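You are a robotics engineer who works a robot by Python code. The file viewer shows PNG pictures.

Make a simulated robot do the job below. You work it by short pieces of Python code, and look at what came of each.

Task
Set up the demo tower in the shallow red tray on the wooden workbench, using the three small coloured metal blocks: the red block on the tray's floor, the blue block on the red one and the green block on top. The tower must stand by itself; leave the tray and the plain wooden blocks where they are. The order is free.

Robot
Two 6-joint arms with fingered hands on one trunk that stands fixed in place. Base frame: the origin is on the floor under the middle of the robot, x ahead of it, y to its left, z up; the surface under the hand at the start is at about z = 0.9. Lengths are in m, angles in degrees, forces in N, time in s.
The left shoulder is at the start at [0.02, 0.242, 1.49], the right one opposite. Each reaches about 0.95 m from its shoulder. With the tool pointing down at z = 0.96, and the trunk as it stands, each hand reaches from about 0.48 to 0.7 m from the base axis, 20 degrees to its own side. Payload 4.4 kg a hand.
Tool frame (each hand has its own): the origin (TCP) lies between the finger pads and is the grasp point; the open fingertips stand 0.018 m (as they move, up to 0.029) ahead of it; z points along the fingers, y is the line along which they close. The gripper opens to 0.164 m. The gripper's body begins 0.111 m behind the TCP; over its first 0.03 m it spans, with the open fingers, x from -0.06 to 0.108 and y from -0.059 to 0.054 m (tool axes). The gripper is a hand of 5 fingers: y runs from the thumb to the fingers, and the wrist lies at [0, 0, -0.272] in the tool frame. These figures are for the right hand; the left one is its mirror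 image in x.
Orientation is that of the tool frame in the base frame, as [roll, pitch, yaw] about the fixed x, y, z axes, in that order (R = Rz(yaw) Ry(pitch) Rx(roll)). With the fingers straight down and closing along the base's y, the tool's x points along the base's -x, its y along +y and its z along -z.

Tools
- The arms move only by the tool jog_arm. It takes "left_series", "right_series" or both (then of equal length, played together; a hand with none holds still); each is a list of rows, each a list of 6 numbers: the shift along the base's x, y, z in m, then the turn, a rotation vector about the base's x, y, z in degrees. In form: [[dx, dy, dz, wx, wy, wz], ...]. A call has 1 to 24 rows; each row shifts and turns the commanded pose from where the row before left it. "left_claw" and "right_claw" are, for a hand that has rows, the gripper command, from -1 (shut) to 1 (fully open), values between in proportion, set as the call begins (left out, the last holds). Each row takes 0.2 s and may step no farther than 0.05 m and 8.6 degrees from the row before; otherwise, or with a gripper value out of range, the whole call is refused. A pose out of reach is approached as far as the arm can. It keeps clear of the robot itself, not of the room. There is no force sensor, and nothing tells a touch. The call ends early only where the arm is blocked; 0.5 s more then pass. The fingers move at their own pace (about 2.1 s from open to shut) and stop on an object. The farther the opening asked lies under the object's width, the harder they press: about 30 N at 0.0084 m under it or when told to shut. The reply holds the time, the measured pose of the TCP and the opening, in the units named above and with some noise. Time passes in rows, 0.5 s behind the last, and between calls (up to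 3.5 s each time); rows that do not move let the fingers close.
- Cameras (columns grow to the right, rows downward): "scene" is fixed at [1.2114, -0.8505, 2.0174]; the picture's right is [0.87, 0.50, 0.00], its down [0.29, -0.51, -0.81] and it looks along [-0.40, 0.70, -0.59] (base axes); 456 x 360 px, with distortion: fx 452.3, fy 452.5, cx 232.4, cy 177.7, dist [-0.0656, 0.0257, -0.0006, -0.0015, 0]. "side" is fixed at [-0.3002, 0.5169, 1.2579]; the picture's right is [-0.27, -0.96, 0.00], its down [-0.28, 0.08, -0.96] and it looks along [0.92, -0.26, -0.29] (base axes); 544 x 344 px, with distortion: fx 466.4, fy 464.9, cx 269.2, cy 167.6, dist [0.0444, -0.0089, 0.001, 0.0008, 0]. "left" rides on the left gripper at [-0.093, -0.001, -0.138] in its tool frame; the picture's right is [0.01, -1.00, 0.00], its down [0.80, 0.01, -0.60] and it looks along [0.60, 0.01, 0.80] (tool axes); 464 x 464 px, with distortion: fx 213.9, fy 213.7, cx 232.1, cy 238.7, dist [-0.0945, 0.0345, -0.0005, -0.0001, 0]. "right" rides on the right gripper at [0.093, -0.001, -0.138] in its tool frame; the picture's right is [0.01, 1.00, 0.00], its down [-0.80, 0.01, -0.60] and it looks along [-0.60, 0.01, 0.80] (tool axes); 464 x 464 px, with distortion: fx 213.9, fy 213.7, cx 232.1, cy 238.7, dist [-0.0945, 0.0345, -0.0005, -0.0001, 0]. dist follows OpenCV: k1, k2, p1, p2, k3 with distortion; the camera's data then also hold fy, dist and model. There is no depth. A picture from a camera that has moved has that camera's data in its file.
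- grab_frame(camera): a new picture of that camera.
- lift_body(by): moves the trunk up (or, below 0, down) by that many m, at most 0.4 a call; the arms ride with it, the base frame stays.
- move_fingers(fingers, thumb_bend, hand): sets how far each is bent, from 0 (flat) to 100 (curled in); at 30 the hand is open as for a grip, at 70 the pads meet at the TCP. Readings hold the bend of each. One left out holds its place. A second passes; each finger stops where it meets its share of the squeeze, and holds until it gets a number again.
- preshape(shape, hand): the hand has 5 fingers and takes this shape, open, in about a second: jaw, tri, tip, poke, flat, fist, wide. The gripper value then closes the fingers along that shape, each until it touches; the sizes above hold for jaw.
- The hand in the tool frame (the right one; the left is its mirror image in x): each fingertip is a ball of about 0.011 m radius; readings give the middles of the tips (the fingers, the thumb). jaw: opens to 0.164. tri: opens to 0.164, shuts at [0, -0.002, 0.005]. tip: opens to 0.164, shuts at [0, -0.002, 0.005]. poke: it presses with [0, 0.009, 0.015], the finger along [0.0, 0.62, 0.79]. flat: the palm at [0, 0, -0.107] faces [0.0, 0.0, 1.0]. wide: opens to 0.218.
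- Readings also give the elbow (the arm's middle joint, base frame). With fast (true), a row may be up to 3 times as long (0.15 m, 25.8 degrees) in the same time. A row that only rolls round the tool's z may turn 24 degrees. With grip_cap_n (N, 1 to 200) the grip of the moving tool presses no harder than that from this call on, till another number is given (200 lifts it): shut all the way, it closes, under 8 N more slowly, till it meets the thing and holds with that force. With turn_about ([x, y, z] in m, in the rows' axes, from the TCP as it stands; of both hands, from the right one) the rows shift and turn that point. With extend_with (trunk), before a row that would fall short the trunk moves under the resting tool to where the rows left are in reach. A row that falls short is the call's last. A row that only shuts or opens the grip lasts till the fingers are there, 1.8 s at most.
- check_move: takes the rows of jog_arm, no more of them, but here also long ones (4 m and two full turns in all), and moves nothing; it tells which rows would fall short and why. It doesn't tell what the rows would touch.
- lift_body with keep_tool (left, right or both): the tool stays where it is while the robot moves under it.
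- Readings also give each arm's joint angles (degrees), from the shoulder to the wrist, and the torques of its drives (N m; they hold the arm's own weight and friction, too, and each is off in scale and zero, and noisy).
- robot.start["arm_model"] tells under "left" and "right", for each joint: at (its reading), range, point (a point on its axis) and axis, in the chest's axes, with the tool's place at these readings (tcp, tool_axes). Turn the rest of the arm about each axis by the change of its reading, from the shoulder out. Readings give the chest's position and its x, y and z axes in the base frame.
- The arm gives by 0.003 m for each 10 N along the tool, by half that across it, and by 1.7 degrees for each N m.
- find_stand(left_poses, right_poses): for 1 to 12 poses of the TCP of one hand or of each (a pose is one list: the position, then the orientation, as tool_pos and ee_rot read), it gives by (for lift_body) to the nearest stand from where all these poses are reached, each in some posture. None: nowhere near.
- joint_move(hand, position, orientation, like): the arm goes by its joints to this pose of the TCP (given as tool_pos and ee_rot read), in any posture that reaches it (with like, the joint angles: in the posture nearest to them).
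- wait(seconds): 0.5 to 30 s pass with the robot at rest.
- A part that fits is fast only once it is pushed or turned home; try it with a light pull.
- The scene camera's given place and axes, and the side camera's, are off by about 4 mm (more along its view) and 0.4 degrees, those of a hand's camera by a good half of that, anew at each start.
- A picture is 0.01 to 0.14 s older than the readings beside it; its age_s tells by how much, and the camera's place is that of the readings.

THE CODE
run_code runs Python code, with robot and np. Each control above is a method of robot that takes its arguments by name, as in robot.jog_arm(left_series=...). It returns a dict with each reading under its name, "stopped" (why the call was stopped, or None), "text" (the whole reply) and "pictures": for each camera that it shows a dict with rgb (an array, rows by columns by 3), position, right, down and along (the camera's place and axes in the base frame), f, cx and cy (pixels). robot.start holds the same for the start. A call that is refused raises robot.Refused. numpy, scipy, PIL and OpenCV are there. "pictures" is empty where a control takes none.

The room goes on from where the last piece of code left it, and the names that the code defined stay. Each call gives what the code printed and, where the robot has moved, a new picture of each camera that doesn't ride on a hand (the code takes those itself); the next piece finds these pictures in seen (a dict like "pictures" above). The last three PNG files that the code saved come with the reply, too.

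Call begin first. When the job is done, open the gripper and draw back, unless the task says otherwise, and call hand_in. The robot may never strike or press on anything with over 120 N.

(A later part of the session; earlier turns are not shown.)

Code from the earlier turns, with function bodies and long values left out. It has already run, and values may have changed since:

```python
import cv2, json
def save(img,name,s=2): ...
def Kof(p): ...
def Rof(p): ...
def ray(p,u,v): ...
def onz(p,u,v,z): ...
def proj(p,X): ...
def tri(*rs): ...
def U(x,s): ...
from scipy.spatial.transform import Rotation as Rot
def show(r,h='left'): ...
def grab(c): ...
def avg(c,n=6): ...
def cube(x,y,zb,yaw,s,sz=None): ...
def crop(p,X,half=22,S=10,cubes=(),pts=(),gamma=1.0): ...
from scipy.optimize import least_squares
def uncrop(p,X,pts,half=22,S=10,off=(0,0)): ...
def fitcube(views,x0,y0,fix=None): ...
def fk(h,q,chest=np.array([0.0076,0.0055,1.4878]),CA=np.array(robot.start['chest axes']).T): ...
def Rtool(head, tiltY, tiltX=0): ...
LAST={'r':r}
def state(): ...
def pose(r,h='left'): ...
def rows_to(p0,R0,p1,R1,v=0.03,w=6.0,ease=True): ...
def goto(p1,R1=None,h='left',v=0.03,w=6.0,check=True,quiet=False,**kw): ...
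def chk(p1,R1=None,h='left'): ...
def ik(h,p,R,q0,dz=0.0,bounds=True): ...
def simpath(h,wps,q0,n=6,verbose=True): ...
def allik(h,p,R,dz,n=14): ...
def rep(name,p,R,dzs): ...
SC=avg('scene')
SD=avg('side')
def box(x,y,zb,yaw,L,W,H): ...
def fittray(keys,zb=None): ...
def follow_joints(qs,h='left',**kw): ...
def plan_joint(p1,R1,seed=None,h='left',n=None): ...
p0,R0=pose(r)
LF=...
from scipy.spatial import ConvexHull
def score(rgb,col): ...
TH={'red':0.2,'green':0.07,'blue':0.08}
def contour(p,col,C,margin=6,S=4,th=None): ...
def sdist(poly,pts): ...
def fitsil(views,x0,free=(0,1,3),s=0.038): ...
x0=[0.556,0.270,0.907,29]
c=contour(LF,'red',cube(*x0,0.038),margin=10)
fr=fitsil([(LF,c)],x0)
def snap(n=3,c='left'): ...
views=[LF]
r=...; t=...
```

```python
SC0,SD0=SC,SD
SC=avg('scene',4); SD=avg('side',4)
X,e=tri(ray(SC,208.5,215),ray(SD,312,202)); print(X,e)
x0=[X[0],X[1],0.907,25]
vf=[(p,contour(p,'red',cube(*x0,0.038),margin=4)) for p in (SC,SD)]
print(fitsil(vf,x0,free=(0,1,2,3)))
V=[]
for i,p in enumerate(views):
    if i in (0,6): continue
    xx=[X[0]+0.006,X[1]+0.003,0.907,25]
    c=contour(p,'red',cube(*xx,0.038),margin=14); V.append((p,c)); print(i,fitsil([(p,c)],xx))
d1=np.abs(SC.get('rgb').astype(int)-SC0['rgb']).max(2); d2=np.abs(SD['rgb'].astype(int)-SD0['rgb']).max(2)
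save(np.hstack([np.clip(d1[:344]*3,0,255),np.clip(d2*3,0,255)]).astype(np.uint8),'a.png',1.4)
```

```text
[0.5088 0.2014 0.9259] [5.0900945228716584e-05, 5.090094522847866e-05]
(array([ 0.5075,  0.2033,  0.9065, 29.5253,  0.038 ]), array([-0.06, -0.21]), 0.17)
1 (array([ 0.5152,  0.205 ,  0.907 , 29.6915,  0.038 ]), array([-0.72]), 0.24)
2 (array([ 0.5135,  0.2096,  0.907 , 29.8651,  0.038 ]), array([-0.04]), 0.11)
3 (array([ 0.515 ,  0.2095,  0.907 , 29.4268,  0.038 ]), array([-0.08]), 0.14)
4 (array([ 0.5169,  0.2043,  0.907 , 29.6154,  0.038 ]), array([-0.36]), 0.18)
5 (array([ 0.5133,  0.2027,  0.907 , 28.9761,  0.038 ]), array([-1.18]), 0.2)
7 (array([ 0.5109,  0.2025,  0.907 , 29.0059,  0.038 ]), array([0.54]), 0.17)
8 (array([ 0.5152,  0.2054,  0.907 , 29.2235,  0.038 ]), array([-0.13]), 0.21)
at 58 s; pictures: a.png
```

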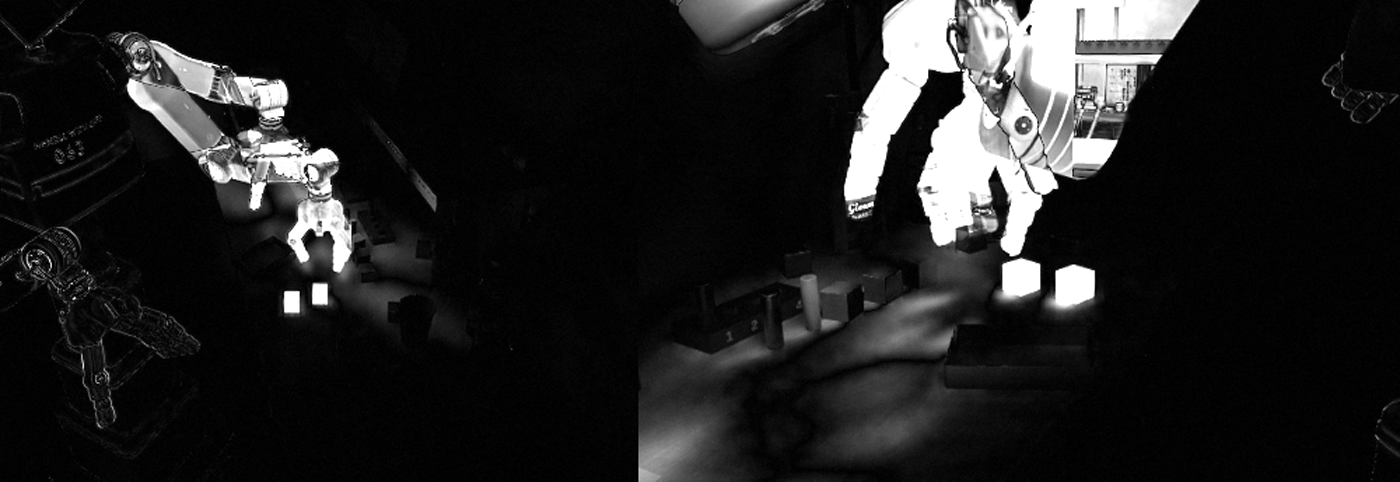

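```python
def corr(p,m):
    q=dict(p); Rc=Rof(p); q['position']=p['position']+Rc.T@m[:3]
    Rn=Rot.from_rotvec(np.radians(m[3:6])).as_matrix().T@Rc
    q['right'],q['down'],q['along']=Rn; return q
def bundle(groups,m0=np.zeros(6)):
    # groups: list of (x0,[(p,c)])
    nv=sum(len(g[1]) for g in groups)
    def res(t):
        m=t[:6]; z=t[6]; s=t[7]; out=[]; k=8+3*len(groups)
        for gi,(x0,vs) in enumerate(groups):
            x,y,yaw=t[8+3*gi:11+3*gi]; C=cube(x,y,z,yaw,s)
            for p,c in vs:
                d=sdist(proj(corr(p,m),C),c)-t[k]; k+=1
                d=np.sign(d)*np.sqrt(0.25*np.log1p((d/0.5)**2)); out.append(d*np.sqrt(12/len(c))/0.3)
        return np.concatenate(out+[m[:3]/0.0025,m[3:]/0.25,t[8+3*len(groups):]/0.4,[(s-0.038)/0.001]])
    t0=np.r_[m0,0.907,0.038,np.concatenate([[g[0][0],g[0][1],g[0][3]] for g in groups]),np.zeros(nv)]
    xs=np.r_[[.002]*3,[.2]*3,.002,.001,[.002,.002,1]*len(groups),np.ones(nv)]
    so=least_squares(res,t0,x_scale=xs); cov=np.linalg.inv(so.jac.T@so.jac)
    return so.x,np.sqrt(np.diag(cov))
t,sd_=bundle([([0.514,0.206,0.907,29.4],V)]); print(t); print(sd_)
MC=t[:6]
for p,c in V: print(fitsil([(corr(p,MC),c)],[t[8],t[9],t[6],t[10]],s=t[7]))
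save(np.hstack([crop(corr(p,MC),[t[8],t[9],0.926],half=42,S=3,cubes=[cube(t[8],t[9],t[6],t[10],t[7])]) for p,c in V]),'a.png',1)
```

```text
[ 0.0016  0.0002  0.0011 -0.185   0.2575 -0.0623  0.9041  0.0381  0.512
  0.2049 29.4219 -0.1132  0.0935 -0.4762 -0.5686 -0.0792  0.4047  0.044 ]
[0.0008 0.0015 0.002  0.121  0.188  0.1423 0.0026 0.0003 0.0002 0.0002
 0.2452 0.1938 0.1466 0.1769 0.1971 0.2105 0.2031 0.2029]
(array([ 0.5113,  0.2052,  0.9041, 29.9191,  0.0381]), array([-0.49]), 0.25)
(array([ 0.5118,  0.2049,  0.9041, 30.0157,  0.0381]), array([0.15]), 0.12)
(array([ 0.5137,  0.2052,  0.9041, 29.5435,  0.0381]), array([0.09]), 0.14)
(array([ 0.513 ,  0.2044,  0.9041, 29.8345,  0.0381]), array([-0.13]), 0.17)
(array([ 0.5122,  0.2057,  0.9041, 29.1242,  0.0381]), array([0.69]), 0.18)
(array([ 0.5116,  0.205 ,  0.9041, 29.1942,  0.0381]), array([0.77]), 0.17)
(array([ 0.512 ,  0.205 ,  0.9041, 29.4864,  0.0381]), array([0.07]), 0.2)
at 58 s; pictures: a.png
```

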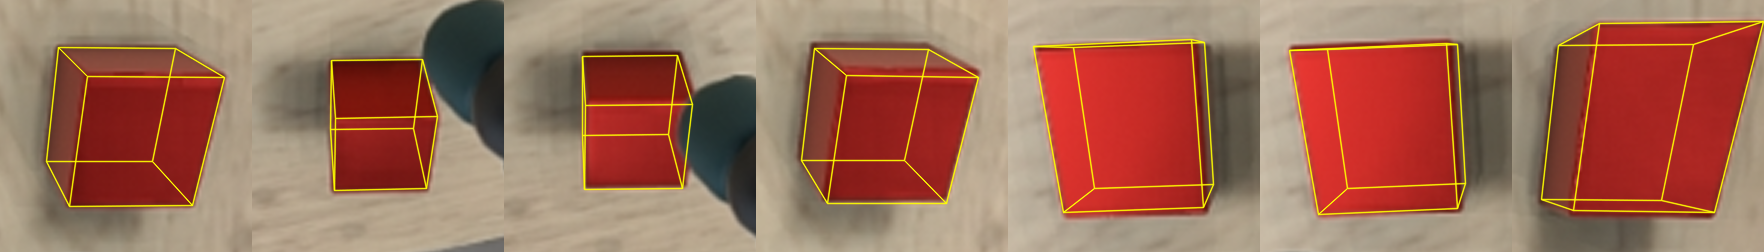

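```python
ZT=0.9055
def look(col,x0,free=(0,1,3),margin=14,n=3,th=None):
    p=corr(snap(n),MC); c=contour(p,col,cube(*x0[:4],0.038),margin=margin,th=th); f=fitsil([(p,c)],x0[:4],free=free)
    print(col,f); return p,f[0]
def settle(p1,R1,tol=0.0009,n=3,**kw):
    for i in range(n):
        r=state(); p,R=pose(r); e=np.array(p1)-p; er=np.degrees((R1*R.inv()).as_rotvec())
        if np.linalg.norm(e)<tol and np.linalg.norm(er)<0.5: break
        r=robot.jog_arm(left_series=[list(np.r_[e,er]*0.7),[0]*6],**kw); LAST['r']=r
    r=state(); p,R=pose(r); print('settled',p,'err',p-np.array(p1),'rot',np.degrees((R*R1.inv()).as_rotvec()).round(2)); return r
Rr=Rtool(-60.6,0)
r=goto([0.512,0.205,0.99],Rr)
p,x=look('red',[0.512,0.205,ZT,29.4])
if np.hypot(x[0]-0.512,x[1]-0.205)<0.004:
    r=goto([0.512,0.205,0.965],Rr,v=0.01)
    p,x=look('red',[0.512,0.205,ZT,29.4])
    if np.hypot(x[0]-0.512,x[1]-0.205)<0.004:
        r=goto([0.512,0.205,0.938],Rr,v=0.01); settle([0.512,0.205,0.938],Rr)
        p,x=look('red',[0.512,0.205,ZT,29.4])
save(p['rgb'],'left.png',2)
SD=avg('side',3); save(crop(SD,[0.51,0.205,0.95],half=50,S=8,gamma=0.7),'a.png',1)
```

```text
at [0.5124 0.2038 0.987 ] err [ 0.0004 -0.0012 -0.003 ] roterr [ 0.14 -0.04 -0.  ] open 0.0656 q [23.3, 2.0, 0.0, 88.5, 3.2, -110.3, 36.6] elb [0.1896, 0.2432, 1.1786]
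red (array([ 0.5131,  0.2049,  0.9055, 29.4218,  0.038 ]), array([0.31]), 0.09)
at [0.512 0.206 0.968] err [0.    0.001 0.003] roterr [-0.26 -0.15  0.2 ] open 0.0656 q [22.2, 2.1, 0.0, 86.4, 3.6, -107.1, 36.2] elb [0.1838, 0.2441, 1.1707]
red (array([ 0.5134,  0.2055,  0.9055, 29.3079,  0.038 ]), array([0.23]), 0.1)
at [0.5125 0.2057 0.9365] err [ 0.0005  0.0007 -0.0015] roterr [-0.14  0.04 -0.3 ] open 0.0656 q [21.8, 1.6, 0.0, 81.6, 3.0, -102.2, 35.5] elb [0.1833, 0.2401, 1.1717]
settled [0.5126 0.2043 0.938 ] err [ 0.0006 -0.0007  0.    ] rot [ 0.19 -0.12  0.2 ]
red (array([ 0.5119,  0.2041,  0.9055, 29.3124,  0.038 ]), array([0.33]), 0.06)
at 66 s; pictures: scene, side, left.png, a.png
```

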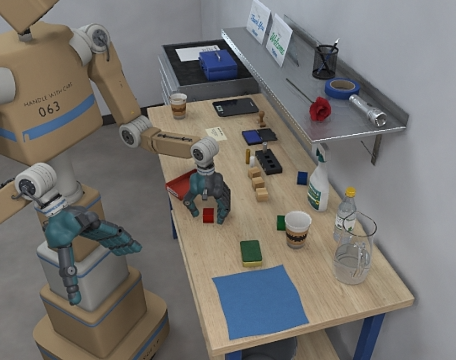

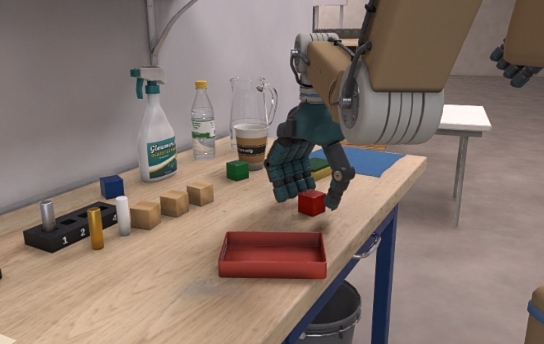

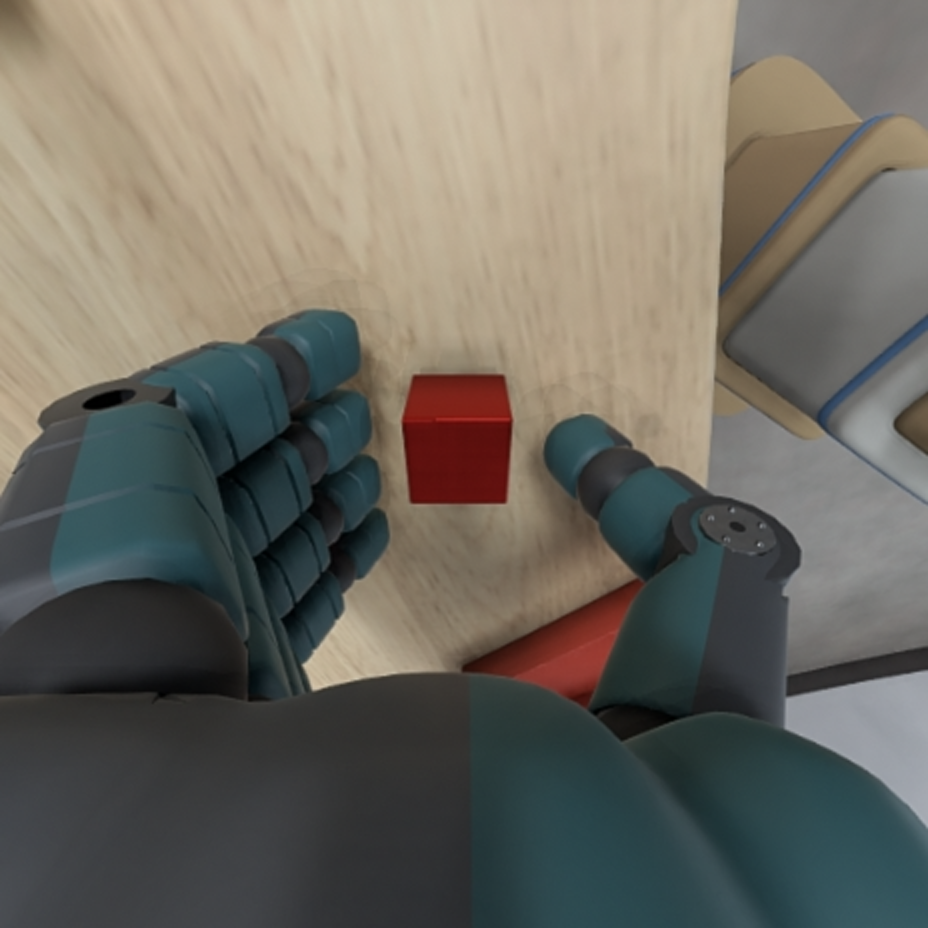

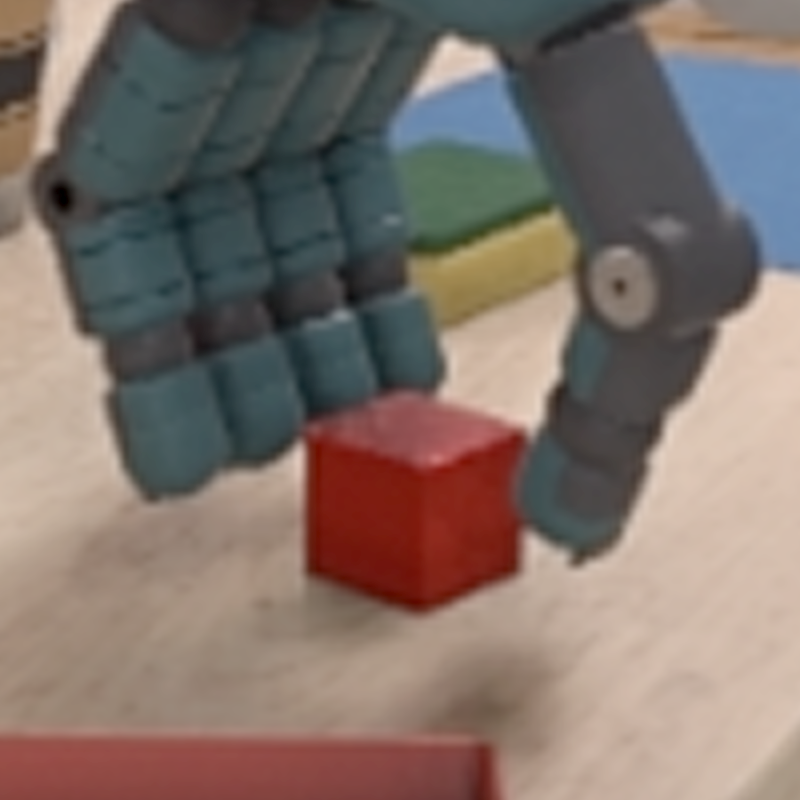

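```python
OFF=np.array([0.0045,0.0016,-0.001])  # hand frame minus fixed-camera frame
def tipsW(r,h='left'):
    p,R=pose(r,h); return R.apply(np.array(r[h+'_fingertips']))+p
r=state(); T=tipsW(r); print(T)
a=crop(SD,[0.51,0.205,0.95],half=40,S=8,gamma=0.7,cubes=[cube(0.512-OFF[0],0.205-OFF[1],ZT-OFF[2],29.4,0.038)],pts=list(T-OFF))
b=crop(p,[0.512,0.205,0.93],half=80,S=4,gamma=0.7,cubes=[cube(*x)],pts=list(T))
r=robot.jog_arm(left_series=[[0]*6],left_claw=-0.45); show(r)
r=robot.jog_arm(left_series=[[0]*6],left_claw=-1,grip_cap_n=25); show(r); r=state(); show(r)
p,x=look('red',[0.512,0.205,ZT,29.4]); SD=avg('side',3); T=tipsW(r)
a2=crop(SD,[0.51,0.205,0.95],half=40,S=8,gamma=0.7,cubes=[cube(0.512-OFF[0],0.205-OFF[1],ZT-OFF[2],29.4,0.038)],pts=list(T-OFF))
b2=crop(p,[0.512,0.205,0.93],half=80,S=4,gamma=0.7,cubes=[cube(*x)],pts=list(T))
save(np.vstack([np.hstack([a,b]),np.hstack([a2,b2])]),'a.png',1)
```

```text
[[0.5717 0.1882 0.9315]
 [0.558  0.2137 0.9322]
 [0.5439 0.2385 0.9326]
 [0.5291 0.2634 0.9322]
 [0.4715 0.1815 0.9352]]
t 67.5 stopped None pos [0.5125, 0.2044, 0.938] rot [179.8, -0.2, 119.7] open 0.0435 bend [59.0, 60.0]
   tips [[-0.0434, 0.0342, 0.0073], [-0.0146, 0.0328, 0.0072], [0.0149, 0.0332, 0.0068], [0.0427, 0.0333, 0.0066], [-0.0003, -0.034, 0.0033]]
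   q [21.6, 1.2, 0.0, 82.1, 2.2, -102.3, 35.9] tau [23.3, 2.03, -1.74, 6.93, 0.04, 0.03, -0.21] elbow [0.1811, 0.2371, 1.1726]
t 68.4 stopped None pos [0.5128, 0.2045, 0.9382] rot [179.8, -0.1, 119.6] open 0.0339 bend [62.0, 61.0]
   tips [[-0.0427, 0.0278, 0.0071], [-0.0136, 0.0279, 0.0074], [0.0141, 0.0279, 0.0066], [0.0432, 0.0279, 0.0061], [-0.0001, -0.0349, 0.0036]]
   q [21.6, 1.3, 0.0, 82.1, 2.2, -102.3, 35.9] tau [22.64, 1.75, -1.7, 6.63, 0.19, -0.24, -0.2] elbow [0.1811, 0.2371, 1.1726]
t 68.9 stopped None pos [0.5127, 0.2044, 0.9382] rot [179.8, -0.1, 119.6] open 0.0341 bend [62.0, 61.0]
   tips [[-0.0427, 0.0278, 0.0071], [-0.0136, 0.0279, 0.0074], [0.0141, 0.0279, 0.0066], [0.0432, 0.0279, 0.0061], [-0.0001, -0.0349, 0.0036]]
   q [21.6, 1.3, 0.0, 82.1, 2.2, -102.3, 36.0] tau [22.47, 1.67, -1.83, 6.56, 0.23, -0.3, -0.22] elbow [0.1811, 0.2371, 1.1726]
red (array([ 0.51  ,  0.2031,  0.9055, 29.5325,  0.038 ]), array([0.44]), 0.14)
at 69 s; pictures: scene, side, a.png
```

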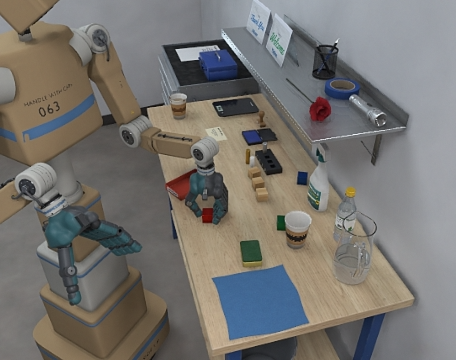

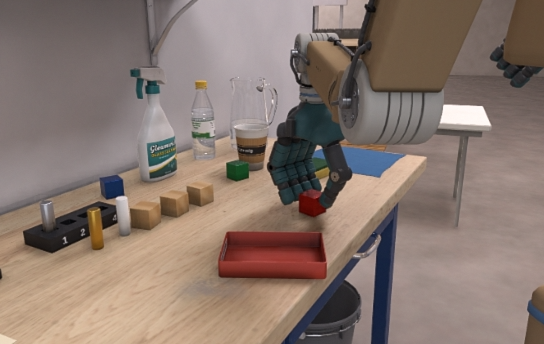

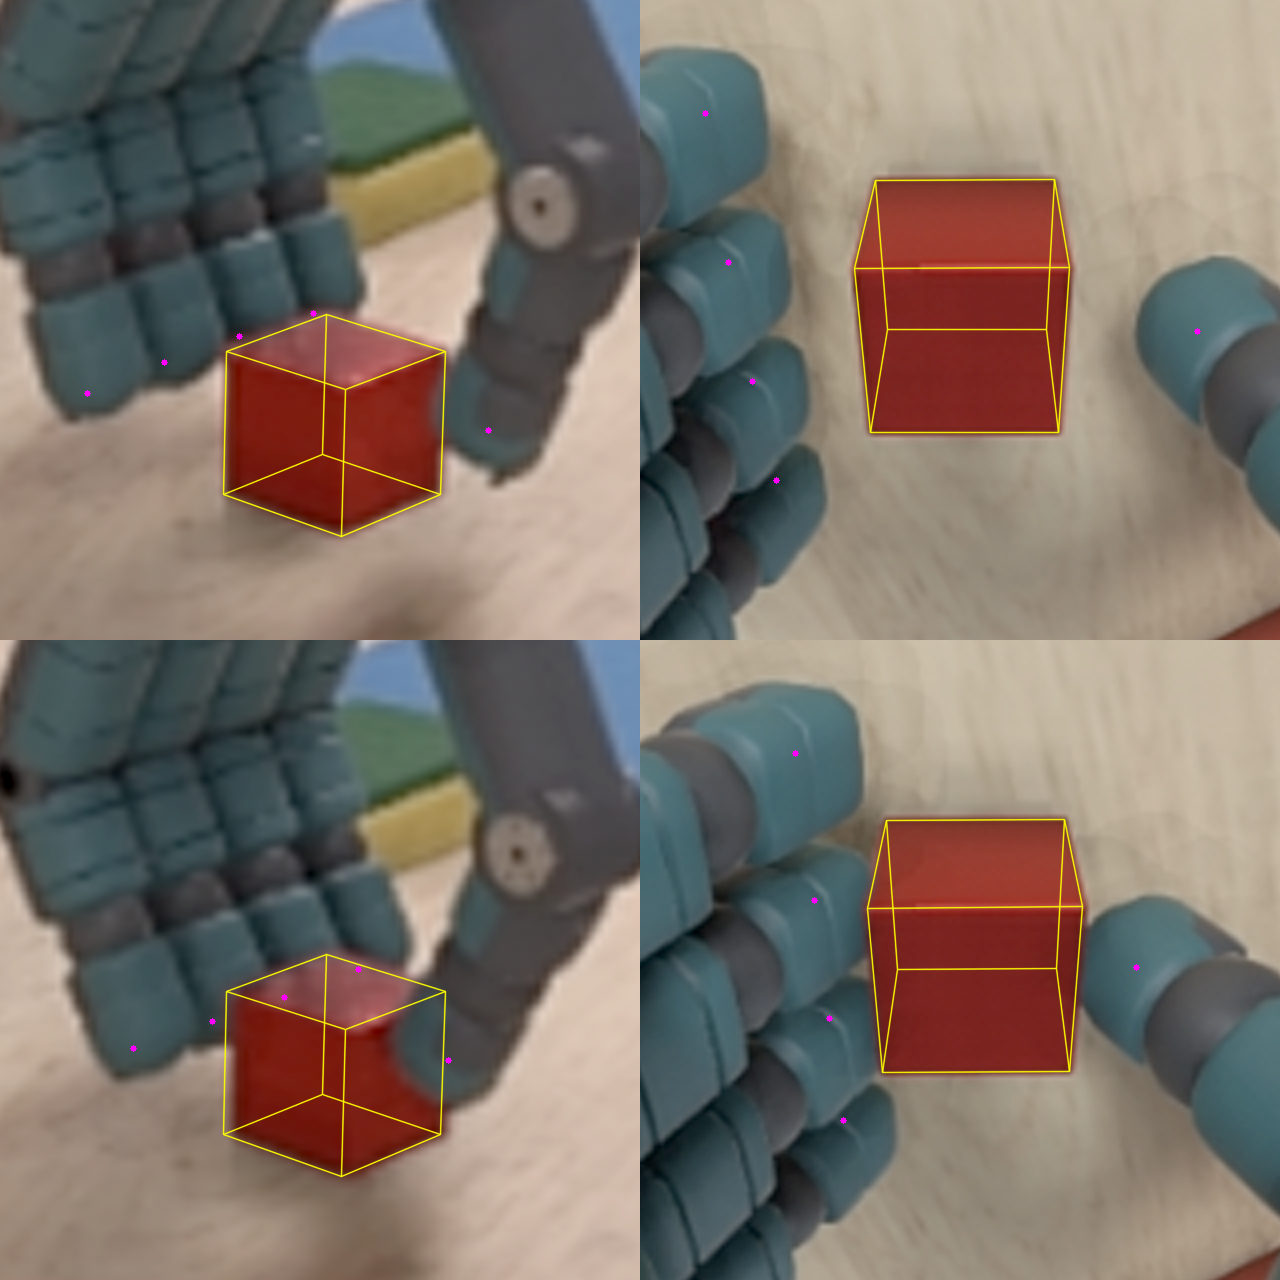

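```python
def inhand(r,x):
    p,R=pose(r); c=np.array([x[0],x[1],x[2]+0.019]); return R.inv().apply(c-p)
print('in hand before',inhand(r,x)); pb=p
G0=pose(r)[0]
r=goto([0.5127,0.2044,0.955],Rr,v=0.006); r=state(); show(r)
p,x=look('red',[0.510,0.203,ZT+pose(r)[0][2]-G0[2],29.4]); print(inhand(r,x))
r=goto([0.5127,0.2044,0.988],Rr,v=0.01); r=state(); show(r)
p,x=look('red',[0.510,0.203,ZT+pose(r)[0][2]-G0[2],29.4]); print(inhand(r,x))
SD=avg('side',3); T=tipsW(r)
a2=crop(SD,[0.51,0.205,0.99],half=40,S=8,gamma=0.7,cubes=[cube(*x)-OFF],pts=list(T-OFF))
b2=crop(p,[0.512,0.205,0.98],half=80,S=4,gamma=0.7,cubes=[cube(*x)],pts=list(T))
save(np.hstack([a2,b2]),'a.png',1)
```

```text
in hand before [ 0.0002 -0.0031  0.0137]
at [0.5116 0.2036 0.9568] err [-0.0011 -0.0008  0.0018] roterr [ 0.1  -0.17 -0.3 ] open 0.0341 q [22.1, 1.5, 0.0, 84.5, 2.5, -105.2, 35.7] elb [0.1831, 0.2413, 1.1742]
t 70.8 stopped None pos [0.5114, 0.2037, 0.9568] rot [179.8, -0.3, 119.2] open 0.0341 bend [62.0, 61.0]
   tips [[-0.0432, 0.0272, 0.0069], [-0.0144, 0.0273, 0.007], [0.0137, 0.027, 0.0073], [0.042, 0.0277, 0.0082], [0.0004, -0.0332, 0.0035]]
   q [22.1, 1.5, 0.0, 84.5, 2.4, -105.2, 35.7] tau [24.04, 2.13, -1.7, 7.18, 0.04, -0.03, -0.21] elbow [0.1836, 0.2412, 1.1717]
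red (array([ 0.5106,  0.2037,  0.9241, 28.4399,  0.038 ]), array([0.33]), 0.17)
[ 0.0003 -0.0007  0.0137]
at [0.5137 0.2055 0.9868] err [ 0.001   0.0011 -0.0012] roterr [-0.36  0.03 -0.2 ] open 0.0341 q [23.5, 2.5, 0.0, 88.0, 4.4, -110.1, 36.5] elb [0.1936, 0.246, 1.1772]
t 72.7 stopped None pos [0.5136, 0.2055, 0.9866] rot [-179.8, 0.3, 119.2] open 0.0341 bend [62.0, 61.0]
   tips [[-0.0432, 0.0272, 0.0069], [-0.0144, 0.0273, 0.007], [0.0137, 0.027, 0.0073], [0.042, 0.0277, 0.0082], [0.0004, -0.0332, 0.0035]]
   q [23.4, 2.5, 0.0, 88.0, 4.3, -110.1, 36.5] tau [24.18, 2.99, -1.71, 7.28, 0.11, -0.15, -0.24] elbow [0.1936, 0.246, 1.1772]
red (array([ 0.5129,  0.205 ,  0.9539, 28.3657,  0.038 ]), array([0.39]), 0.19)
[-0.0001 -0.0008  0.0137]
at 73 s; pictures: scene, side, a.png
```

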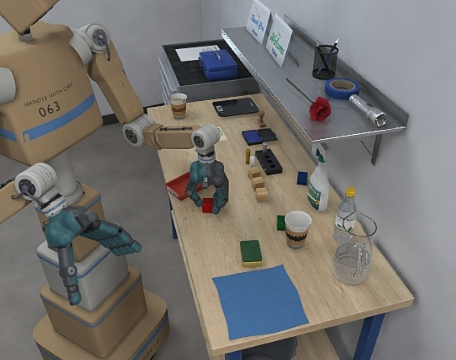

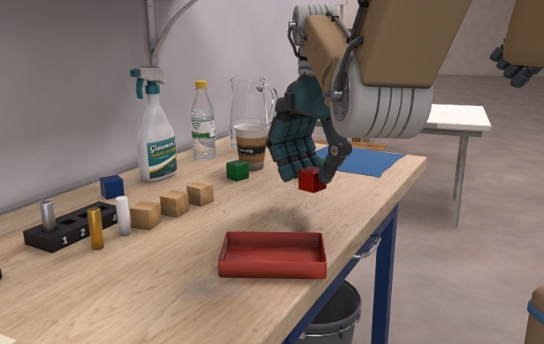

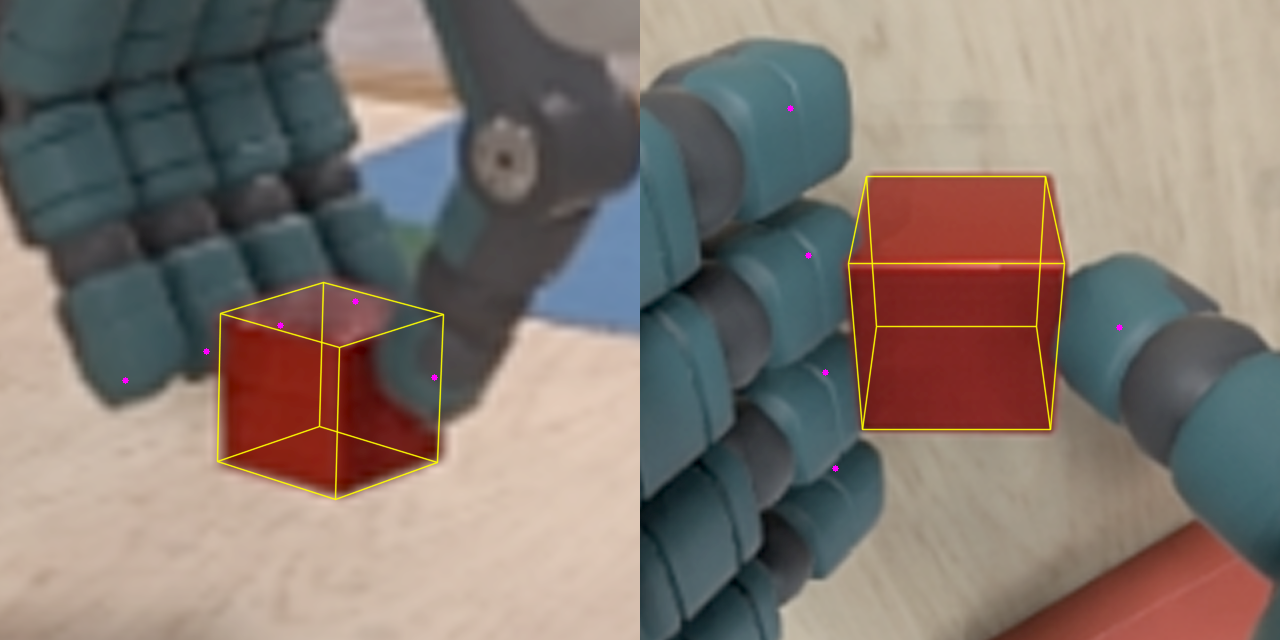

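```python
Rt=Rtool(-107.6,0)
p0,R0=pose(r)
o=simpath('left',[(p0,R0,0),([0.337,0.337,0.982],Rt,0)],r['left_joint angles'],n=8,verbose=2)
t=chk([0.337,0.337,0.982],Rt); print(t)
if t.startswith('every'):
    r=goto([0.337,0.337,0.982],Rt,v=0.015,w=4); r=state(); show(r)
    LF=corr(snap(),MC); SD=avg('side',3); SC=avg('scene',3)
    TB=box(0.336,0.335,ZT,72.35,0.1574,0.1007,0.0274)
    save(crop(LF,[0.336,0.335,0.92],half=150,S=3,gamma=0.7,cubes=[TB]),'a.png',1)
    save(crop(SD,[0.336,0.335,0.96],half=80,S=5,gamma=0.7),'b.png',1)
```

```text
[  20.    3.    0.   93.    5. -112.   30.] 0.0 7 [0.1791 0.2561 1.1645]
    [  17.    5.    0.   97.    6. -113.   23.] 0.0 6 [0.1589 0.2681 1.1567]
    [  13.    7.    0.  102.    8. -114.   17.] 0.0 6 [0.1384 0.2817 1.1507]
    [  10.    9.    0.  106.   10. -115.   11.] 0.0 6 [0.1175 0.297  1.1467]
    [   6.   12.    0.  109.   13. -115.    6.] 0.03 5 [0.0957 0.3144 1.1448]
    [   3.   15.    0.  113.   16. -115.    1.] 0.0 5 [0.0736 0.3336 1.1455]
    [  -1.   18.    0.  116.   20. -114.   -3.] 0.0 5 [0.0505 0.355  1.1493]
    [  -4.   22.    0.  119.   24. -112.   -8.] 0.0 4 [0.0266 0.3782 1.1568]
[0.337 0.337 0.982] 0 q [  -4.   22.    0.  119.   24. -112.   -8.] worst 0.03 elbow [0.0266 0.3782 1.1568] wrist [0.337 0.337 1.254]
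every row is in reach
left fingertips at the last pose, as now bent (base frame): [[0.35, 0.287, 0.975], [0.358, 0.314, 0.975], [0.367, 0.341, 0.975], [0.375, 0.369, 0.975], [0.305, 0.345, 0.979]]
at [0.3345 0.3372 0.9825] err [-0.0025  0.0002  0.0005] roterr [0.  0.  0.1] open 0.0341 q [-4.9, 22.6, 0.0, 118.7, 24.3, -111.5, -7.5] elb [0.0204, 0.3789, 1.1638]
t 77.1 stopped None pos [0.3343, 0.3374, 0.9825] rot [180.0, 0.0, 72.5] open 0.0341 bend [62.0, 61.0]
   tips [[-0.0432, 0.0272, 0.0069], [-0.0144, 0.0273, 0.007], [0.0137, 0.027, 0.0073], [0.042, 0.0277, 0.0082], [0.0004, -0.0332, 0.0035]]
   q [-4.9, 22.6, 0.0, 118.7, 24.3, -111.5, -7.5] tau [12.16, 9.76, -1.84, 6.23, 0.13, -0.08, -0.17] elbow [0.0204, 0.3789, 1.1638]
at 77 s; pictures: scene, side, a.png, b.png
```

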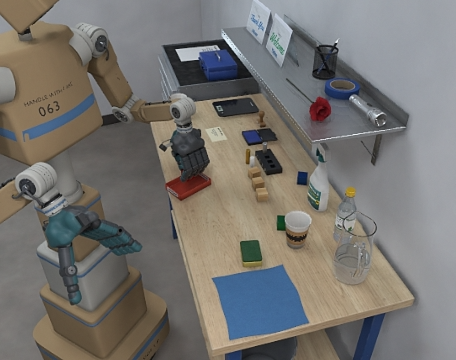

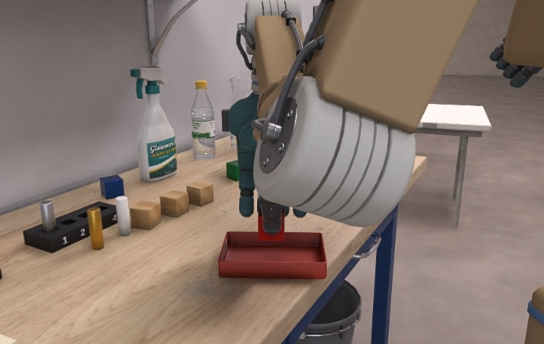

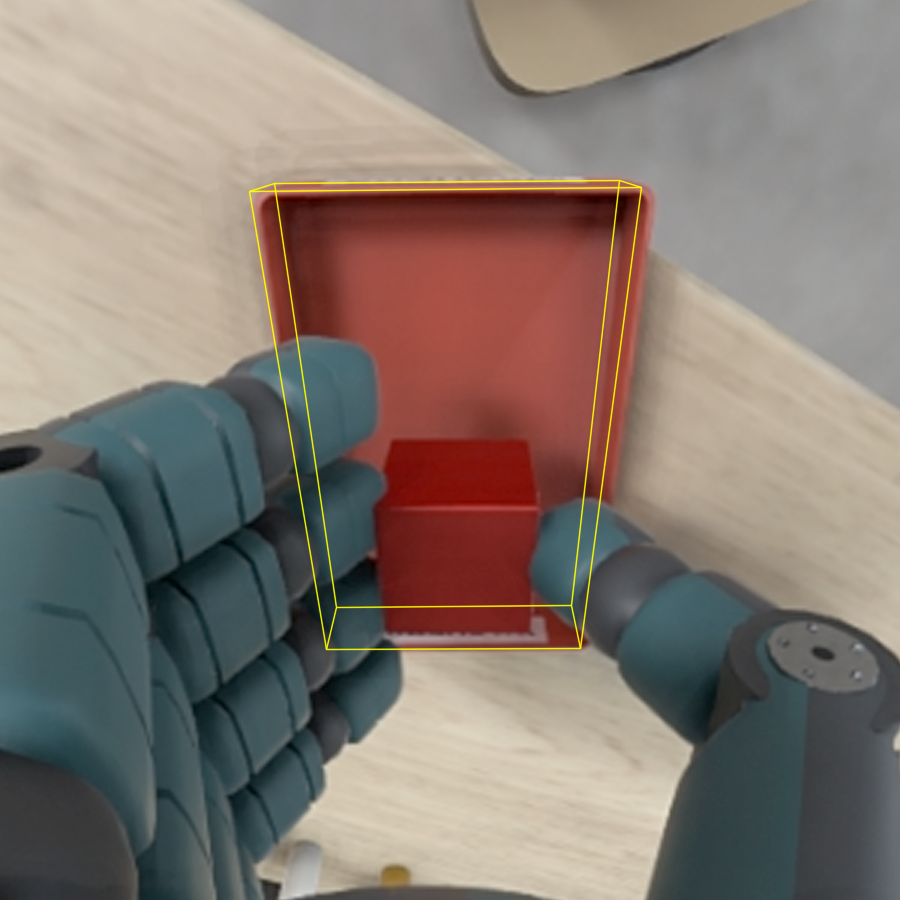

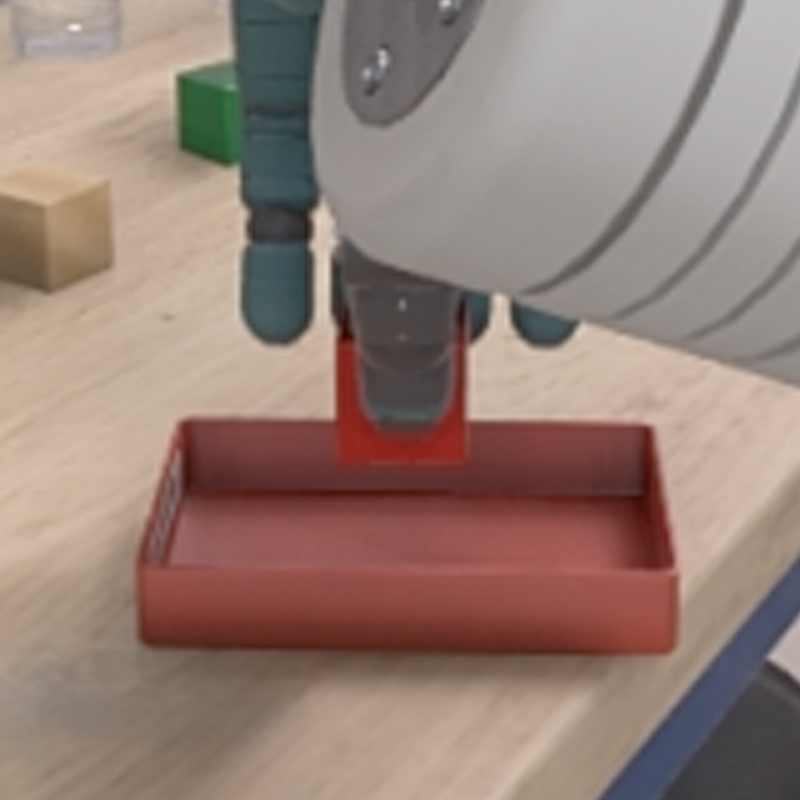

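```python
TP=np.array([0.3376,0.3422])
r=goto([*TP,0.962],Rt,v=0.008); r=settle([*TP,0.962],Rt)
r=goto([*TP,0.947],Rt,v=0.005); r=settle([*TP,0.947],Rt); show(r)
LF=corr(snap(),MC); SD=avg('side',3)
TB=box(0.3333,0.3352,ZT,72.35,0.1574,0.1007,0.0274)
save(crop(LF,[0.336,0.335,0.92],half=150,S=3,gamma=0.7,cubes=[TB],pts=list(tipsW(r))),'a.png',1)
save(crop(SD,[0.336,0.335,0.94],half=64,S=7,gamma=0.7),'b.png',1)
```

```text
at [0.3379 0.3423 0.9615] err [ 0.0003  0.0001 -0.0005] roterr [0.  0.  0.1] open 0.0341 q [-5.2, 21.6, 0.0, 115.1, 22.8, -108.1, -9.6] elb [0.0176, 0.3734, 1.1575]
settled [0.3378 0.3424 0.9618] err [ 0.0002  0.0002 -0.0002] rot [0.  0.  0.1]
at [0.3392 0.3408 0.9473] err [ 0.0016 -0.0014  0.0003] roterr [0.  0.  0.1] open 0.0341 q [-5.6, 20.4, 0.0, 113.1, 21.2, -106.1, -11.0] elb [0.0128, 0.3677, 1.1551]
settled [0.3372 0.3421 0.9474] err [-0.0004 -0.0001  0.0004] rot [0.  0.  0.1]
t 84.5 stopped None pos [0.3372, 0.3421, 0.9474] rot [180.0, 0.0, 72.5] open 0.0331 bend [63.0, 61.0]
   tips [[-0.0427, 0.0258, 0.007], [-0.0134, 0.0261, 0.0081], [0.0141, 0.0253, 0.0064], [0.0421, 0.0255, 0.0076], [0.0004, -0.0332, 0.0035]]
   q [-6.0, 20.7, 0.0, 113.4, 21.5, -105.9, -10.9] tau [11.34, 9.7, -1.71, 6.74, 0.15, -0.05, -0.19] elbow [0.0138, 0.369, 1.1604]
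at 85 s; pictures: scene, side, a.png, b.png
```

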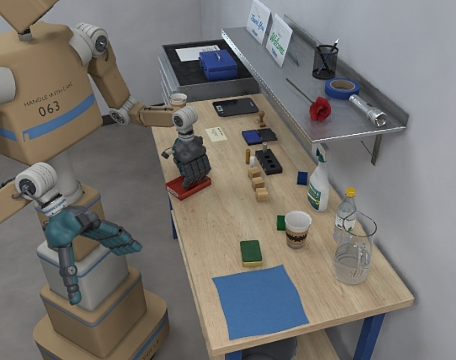

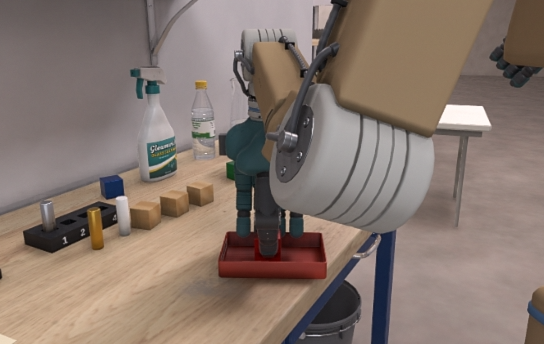

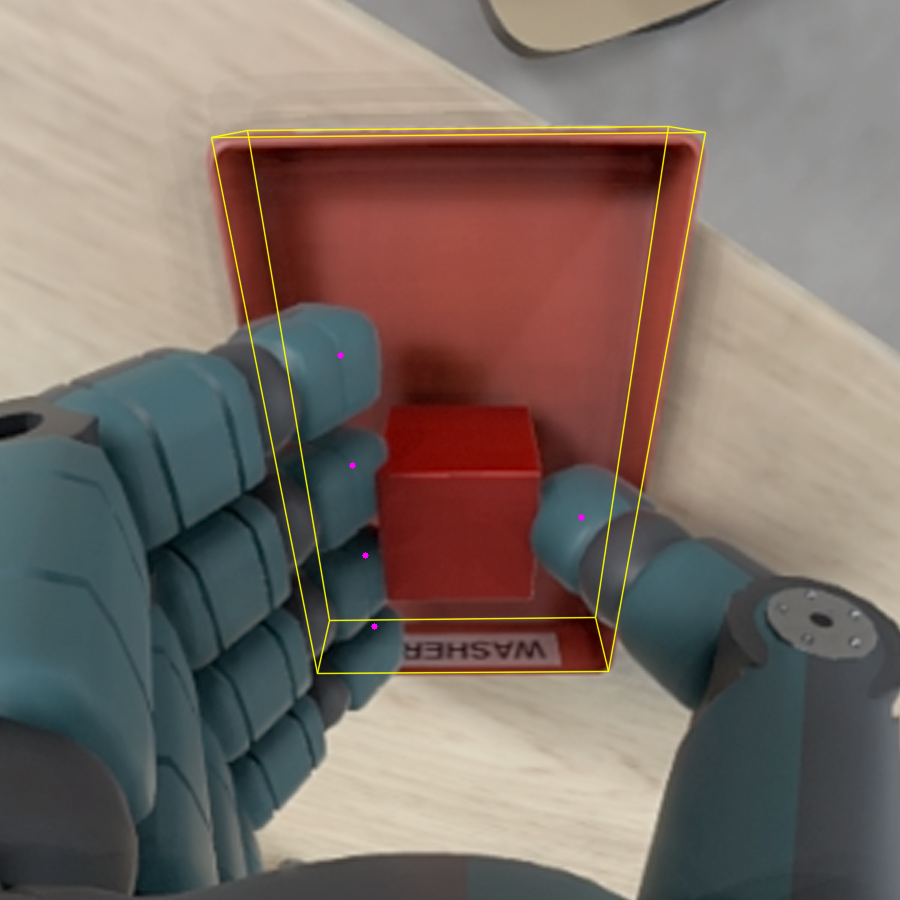

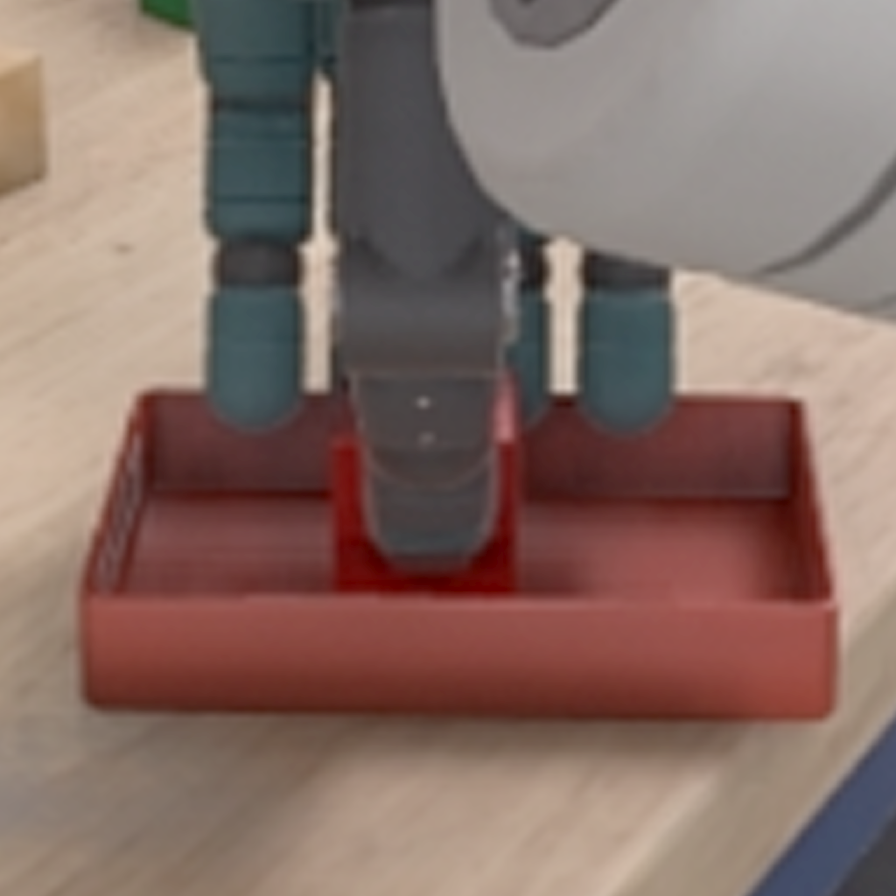

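```python
def avgstate(n=3):
    rs=[state() for i in range(n)]
    return np.mean([q['left_tool_pos'] for q in rs],0),np.mean([q['left_joint torques'] for q in rs],0),rs[-1]
def stepdown(n,d=0.0015):
    for i in range(n):
        r=robot.jog_arm(left_series=[[0,0,-d/2,0,0,0]]*2); p,tau,r=avgstate(2)
        print(p,tau.round(2),r['left_opening'],r['left_ee_rot'])
p,tau,r=avgstate(2); print(p,tau.round(2))
stepdown(5)
LF=corr(snap(),MC); SD=avg('side',3)
save(crop(LF,[0.336,0.335,0.92],half=100,S=4,gamma=0.7),'a.png',1)
save(crop(SD,[0.336,0.335,0.94],half=64,S=7,gamma=0.7),'b.png',1)
```

```text
[0.3372 0.342  0.9474] [11.32  9.51 -1.68  6.7   0.16 -0.05 -0.2 ]
[0.3384 0.3429 0.9469] [11.24  9.33 -1.74  6.69  0.15 -0.06 -0.21] 0.0331 [180.0, 0.0, 72.5]
[0.3382 0.3427 0.9438] [11.35  9.74 -1.74  6.72  0.16 -0.05 -0.22] 0.0331 [180.0, 0.0, 72.5]
[0.3363 0.3438 0.9422] [11.28  9.46 -1.76  6.7   0.16 -0.06 -0.2 ] 0.0331 [180.0, 0.0, 72.5]
[0.3365 0.3429 0.9414] [ 9.85  9.9  -1.65  6.26  0.26  0.   -0.22] 0.0331 [179.9, 0.0, 72.5]
[0.3368 0.3428 0.9412] [10.52  8.48 -1.77  5.62  0.27  0.44 -0.21] 0.0334 [180.0, 0.0, 72.5]
at 93 s; pictures: scene, side, a.png, b.png
```

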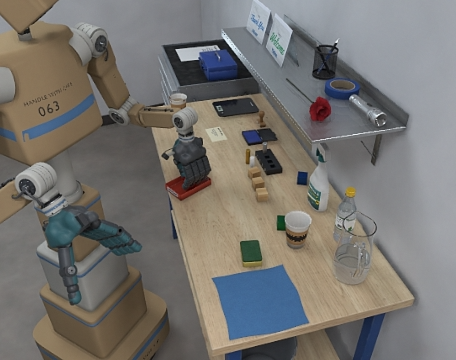

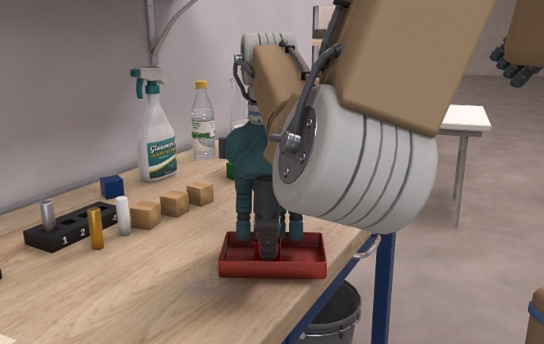

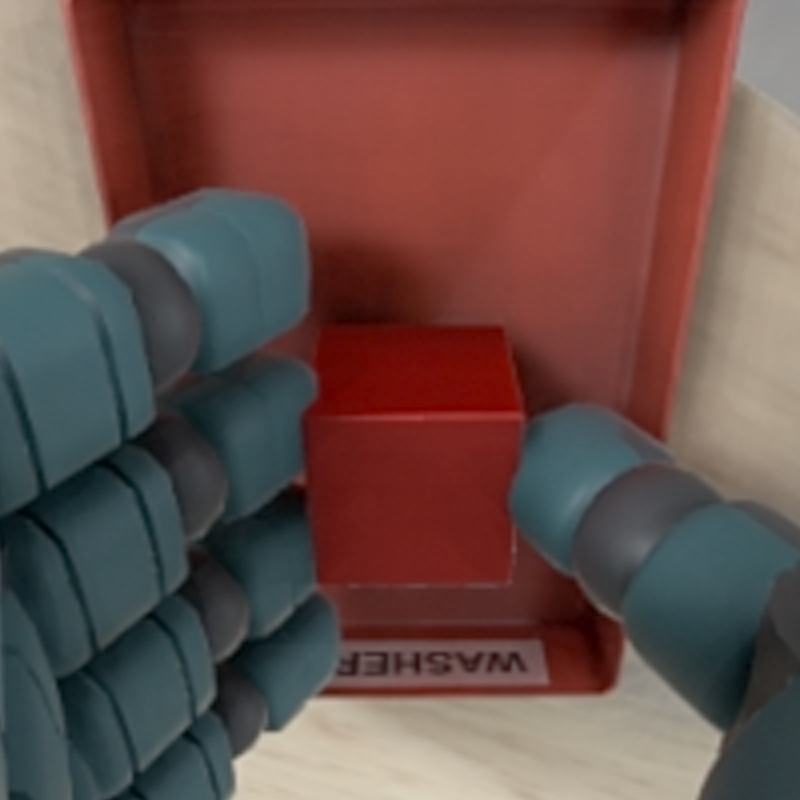

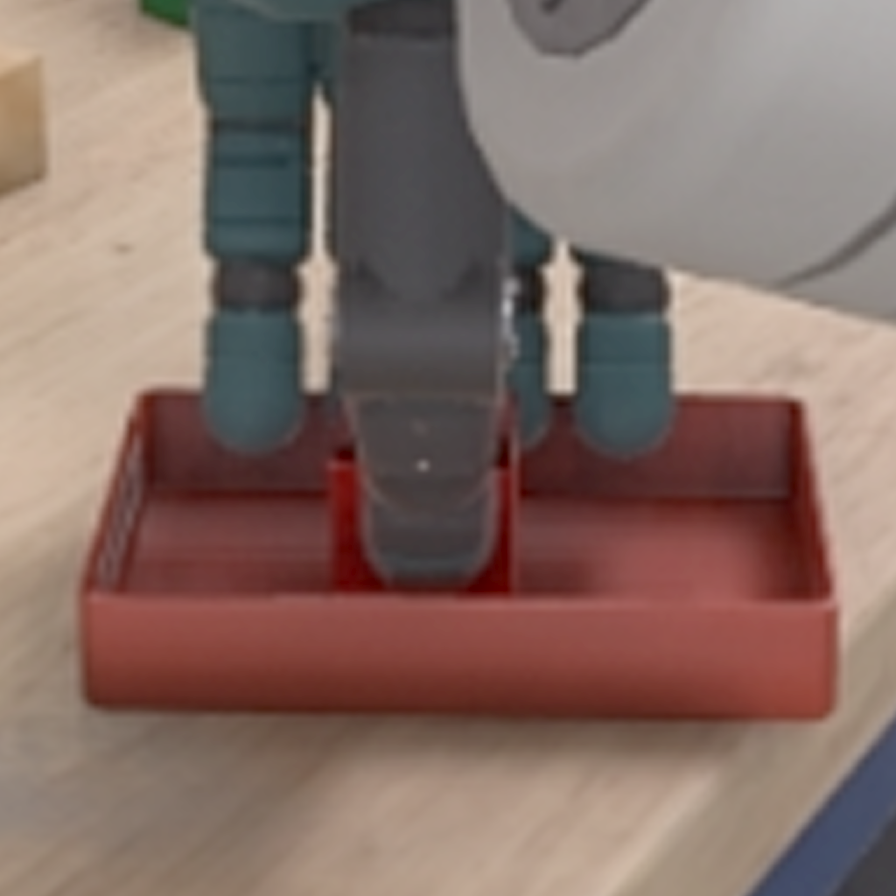

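```python
r=robot.jog_arm(left_series=[[0]*6],left_claw=-0.43); r=state(); show(r)
p0,R0=pose(r)
r=robot.jog_arm(left_series=[[0,0,0.002,0,0,0],[0,0,0.004,0,0,0],[0,0,0.005,0,0,0]]); r=state()
r=robot.jog_arm(left_series=[[0,0,0.005,0,0,0]]*2+[[0,0,0.008,0,0,0]]*3,left_claw=-0.25); r=state(); show(r)
LF=corr(snap(),MC); SD=avg('side',3)
RB=cube(0.335,0.3435,ZT+0.003,72,0.038)
save(crop(LF,[0.336,0.335,0.92],half=100,S=5,gamma=0.7,cubes=[TB]),'a.png',1)
save(crop(SD,[0.336,0.335,0.94],half=64,S=7,gamma=0.7),'b.png',1)
```

```text
t 95.1 stopped None pos [0.3364, 0.3427, 0.9405] rot [180.0, 0.0, 72.5] open 0.0442 bend [59.0, 59.0]
   tips [[-0.0426, 0.0344, 0.0062], [-0.0145, 0.0339, 0.007], [0.0138, 0.0338, 0.0075], [0.0428, 0.0337, 0.0072], [0.0004, -0.0376, 0.004]]
   q [-6.2, 20.3, 0.0, 112.4, 20.9, -104.9, -11.5] tau [10.76, 9.28, -1.7, 6.18, 0.16, -0.03, -0.2] elbow [0.0095, 0.3667, 1.1548]
t 98.3 stopped None pos [0.339, 0.3418, 0.9844] rot [180.0, 0.0, 72.5] open 0.0591 bend [55.0, 56.0]
   tips [[-0.0429, 0.0414, 0.0078], [-0.0138, 0.0419, 0.0071], [0.0145, 0.042, 0.0068], [0.0426, 0.0418, 0.0072], [-0.0003, -0.0443, 0.0042]]
   q [-4.5, 24.1, 0.0, 118.1, 25.9, -111.1, -6.9] tau [10.94, 10.26, -1.76, 6.1, 0.03, 0.1, -0.25] elbow [0.0228, 0.3878, 1.1666]
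at 98 s; pictures: scene, side, a.png, b.png
```

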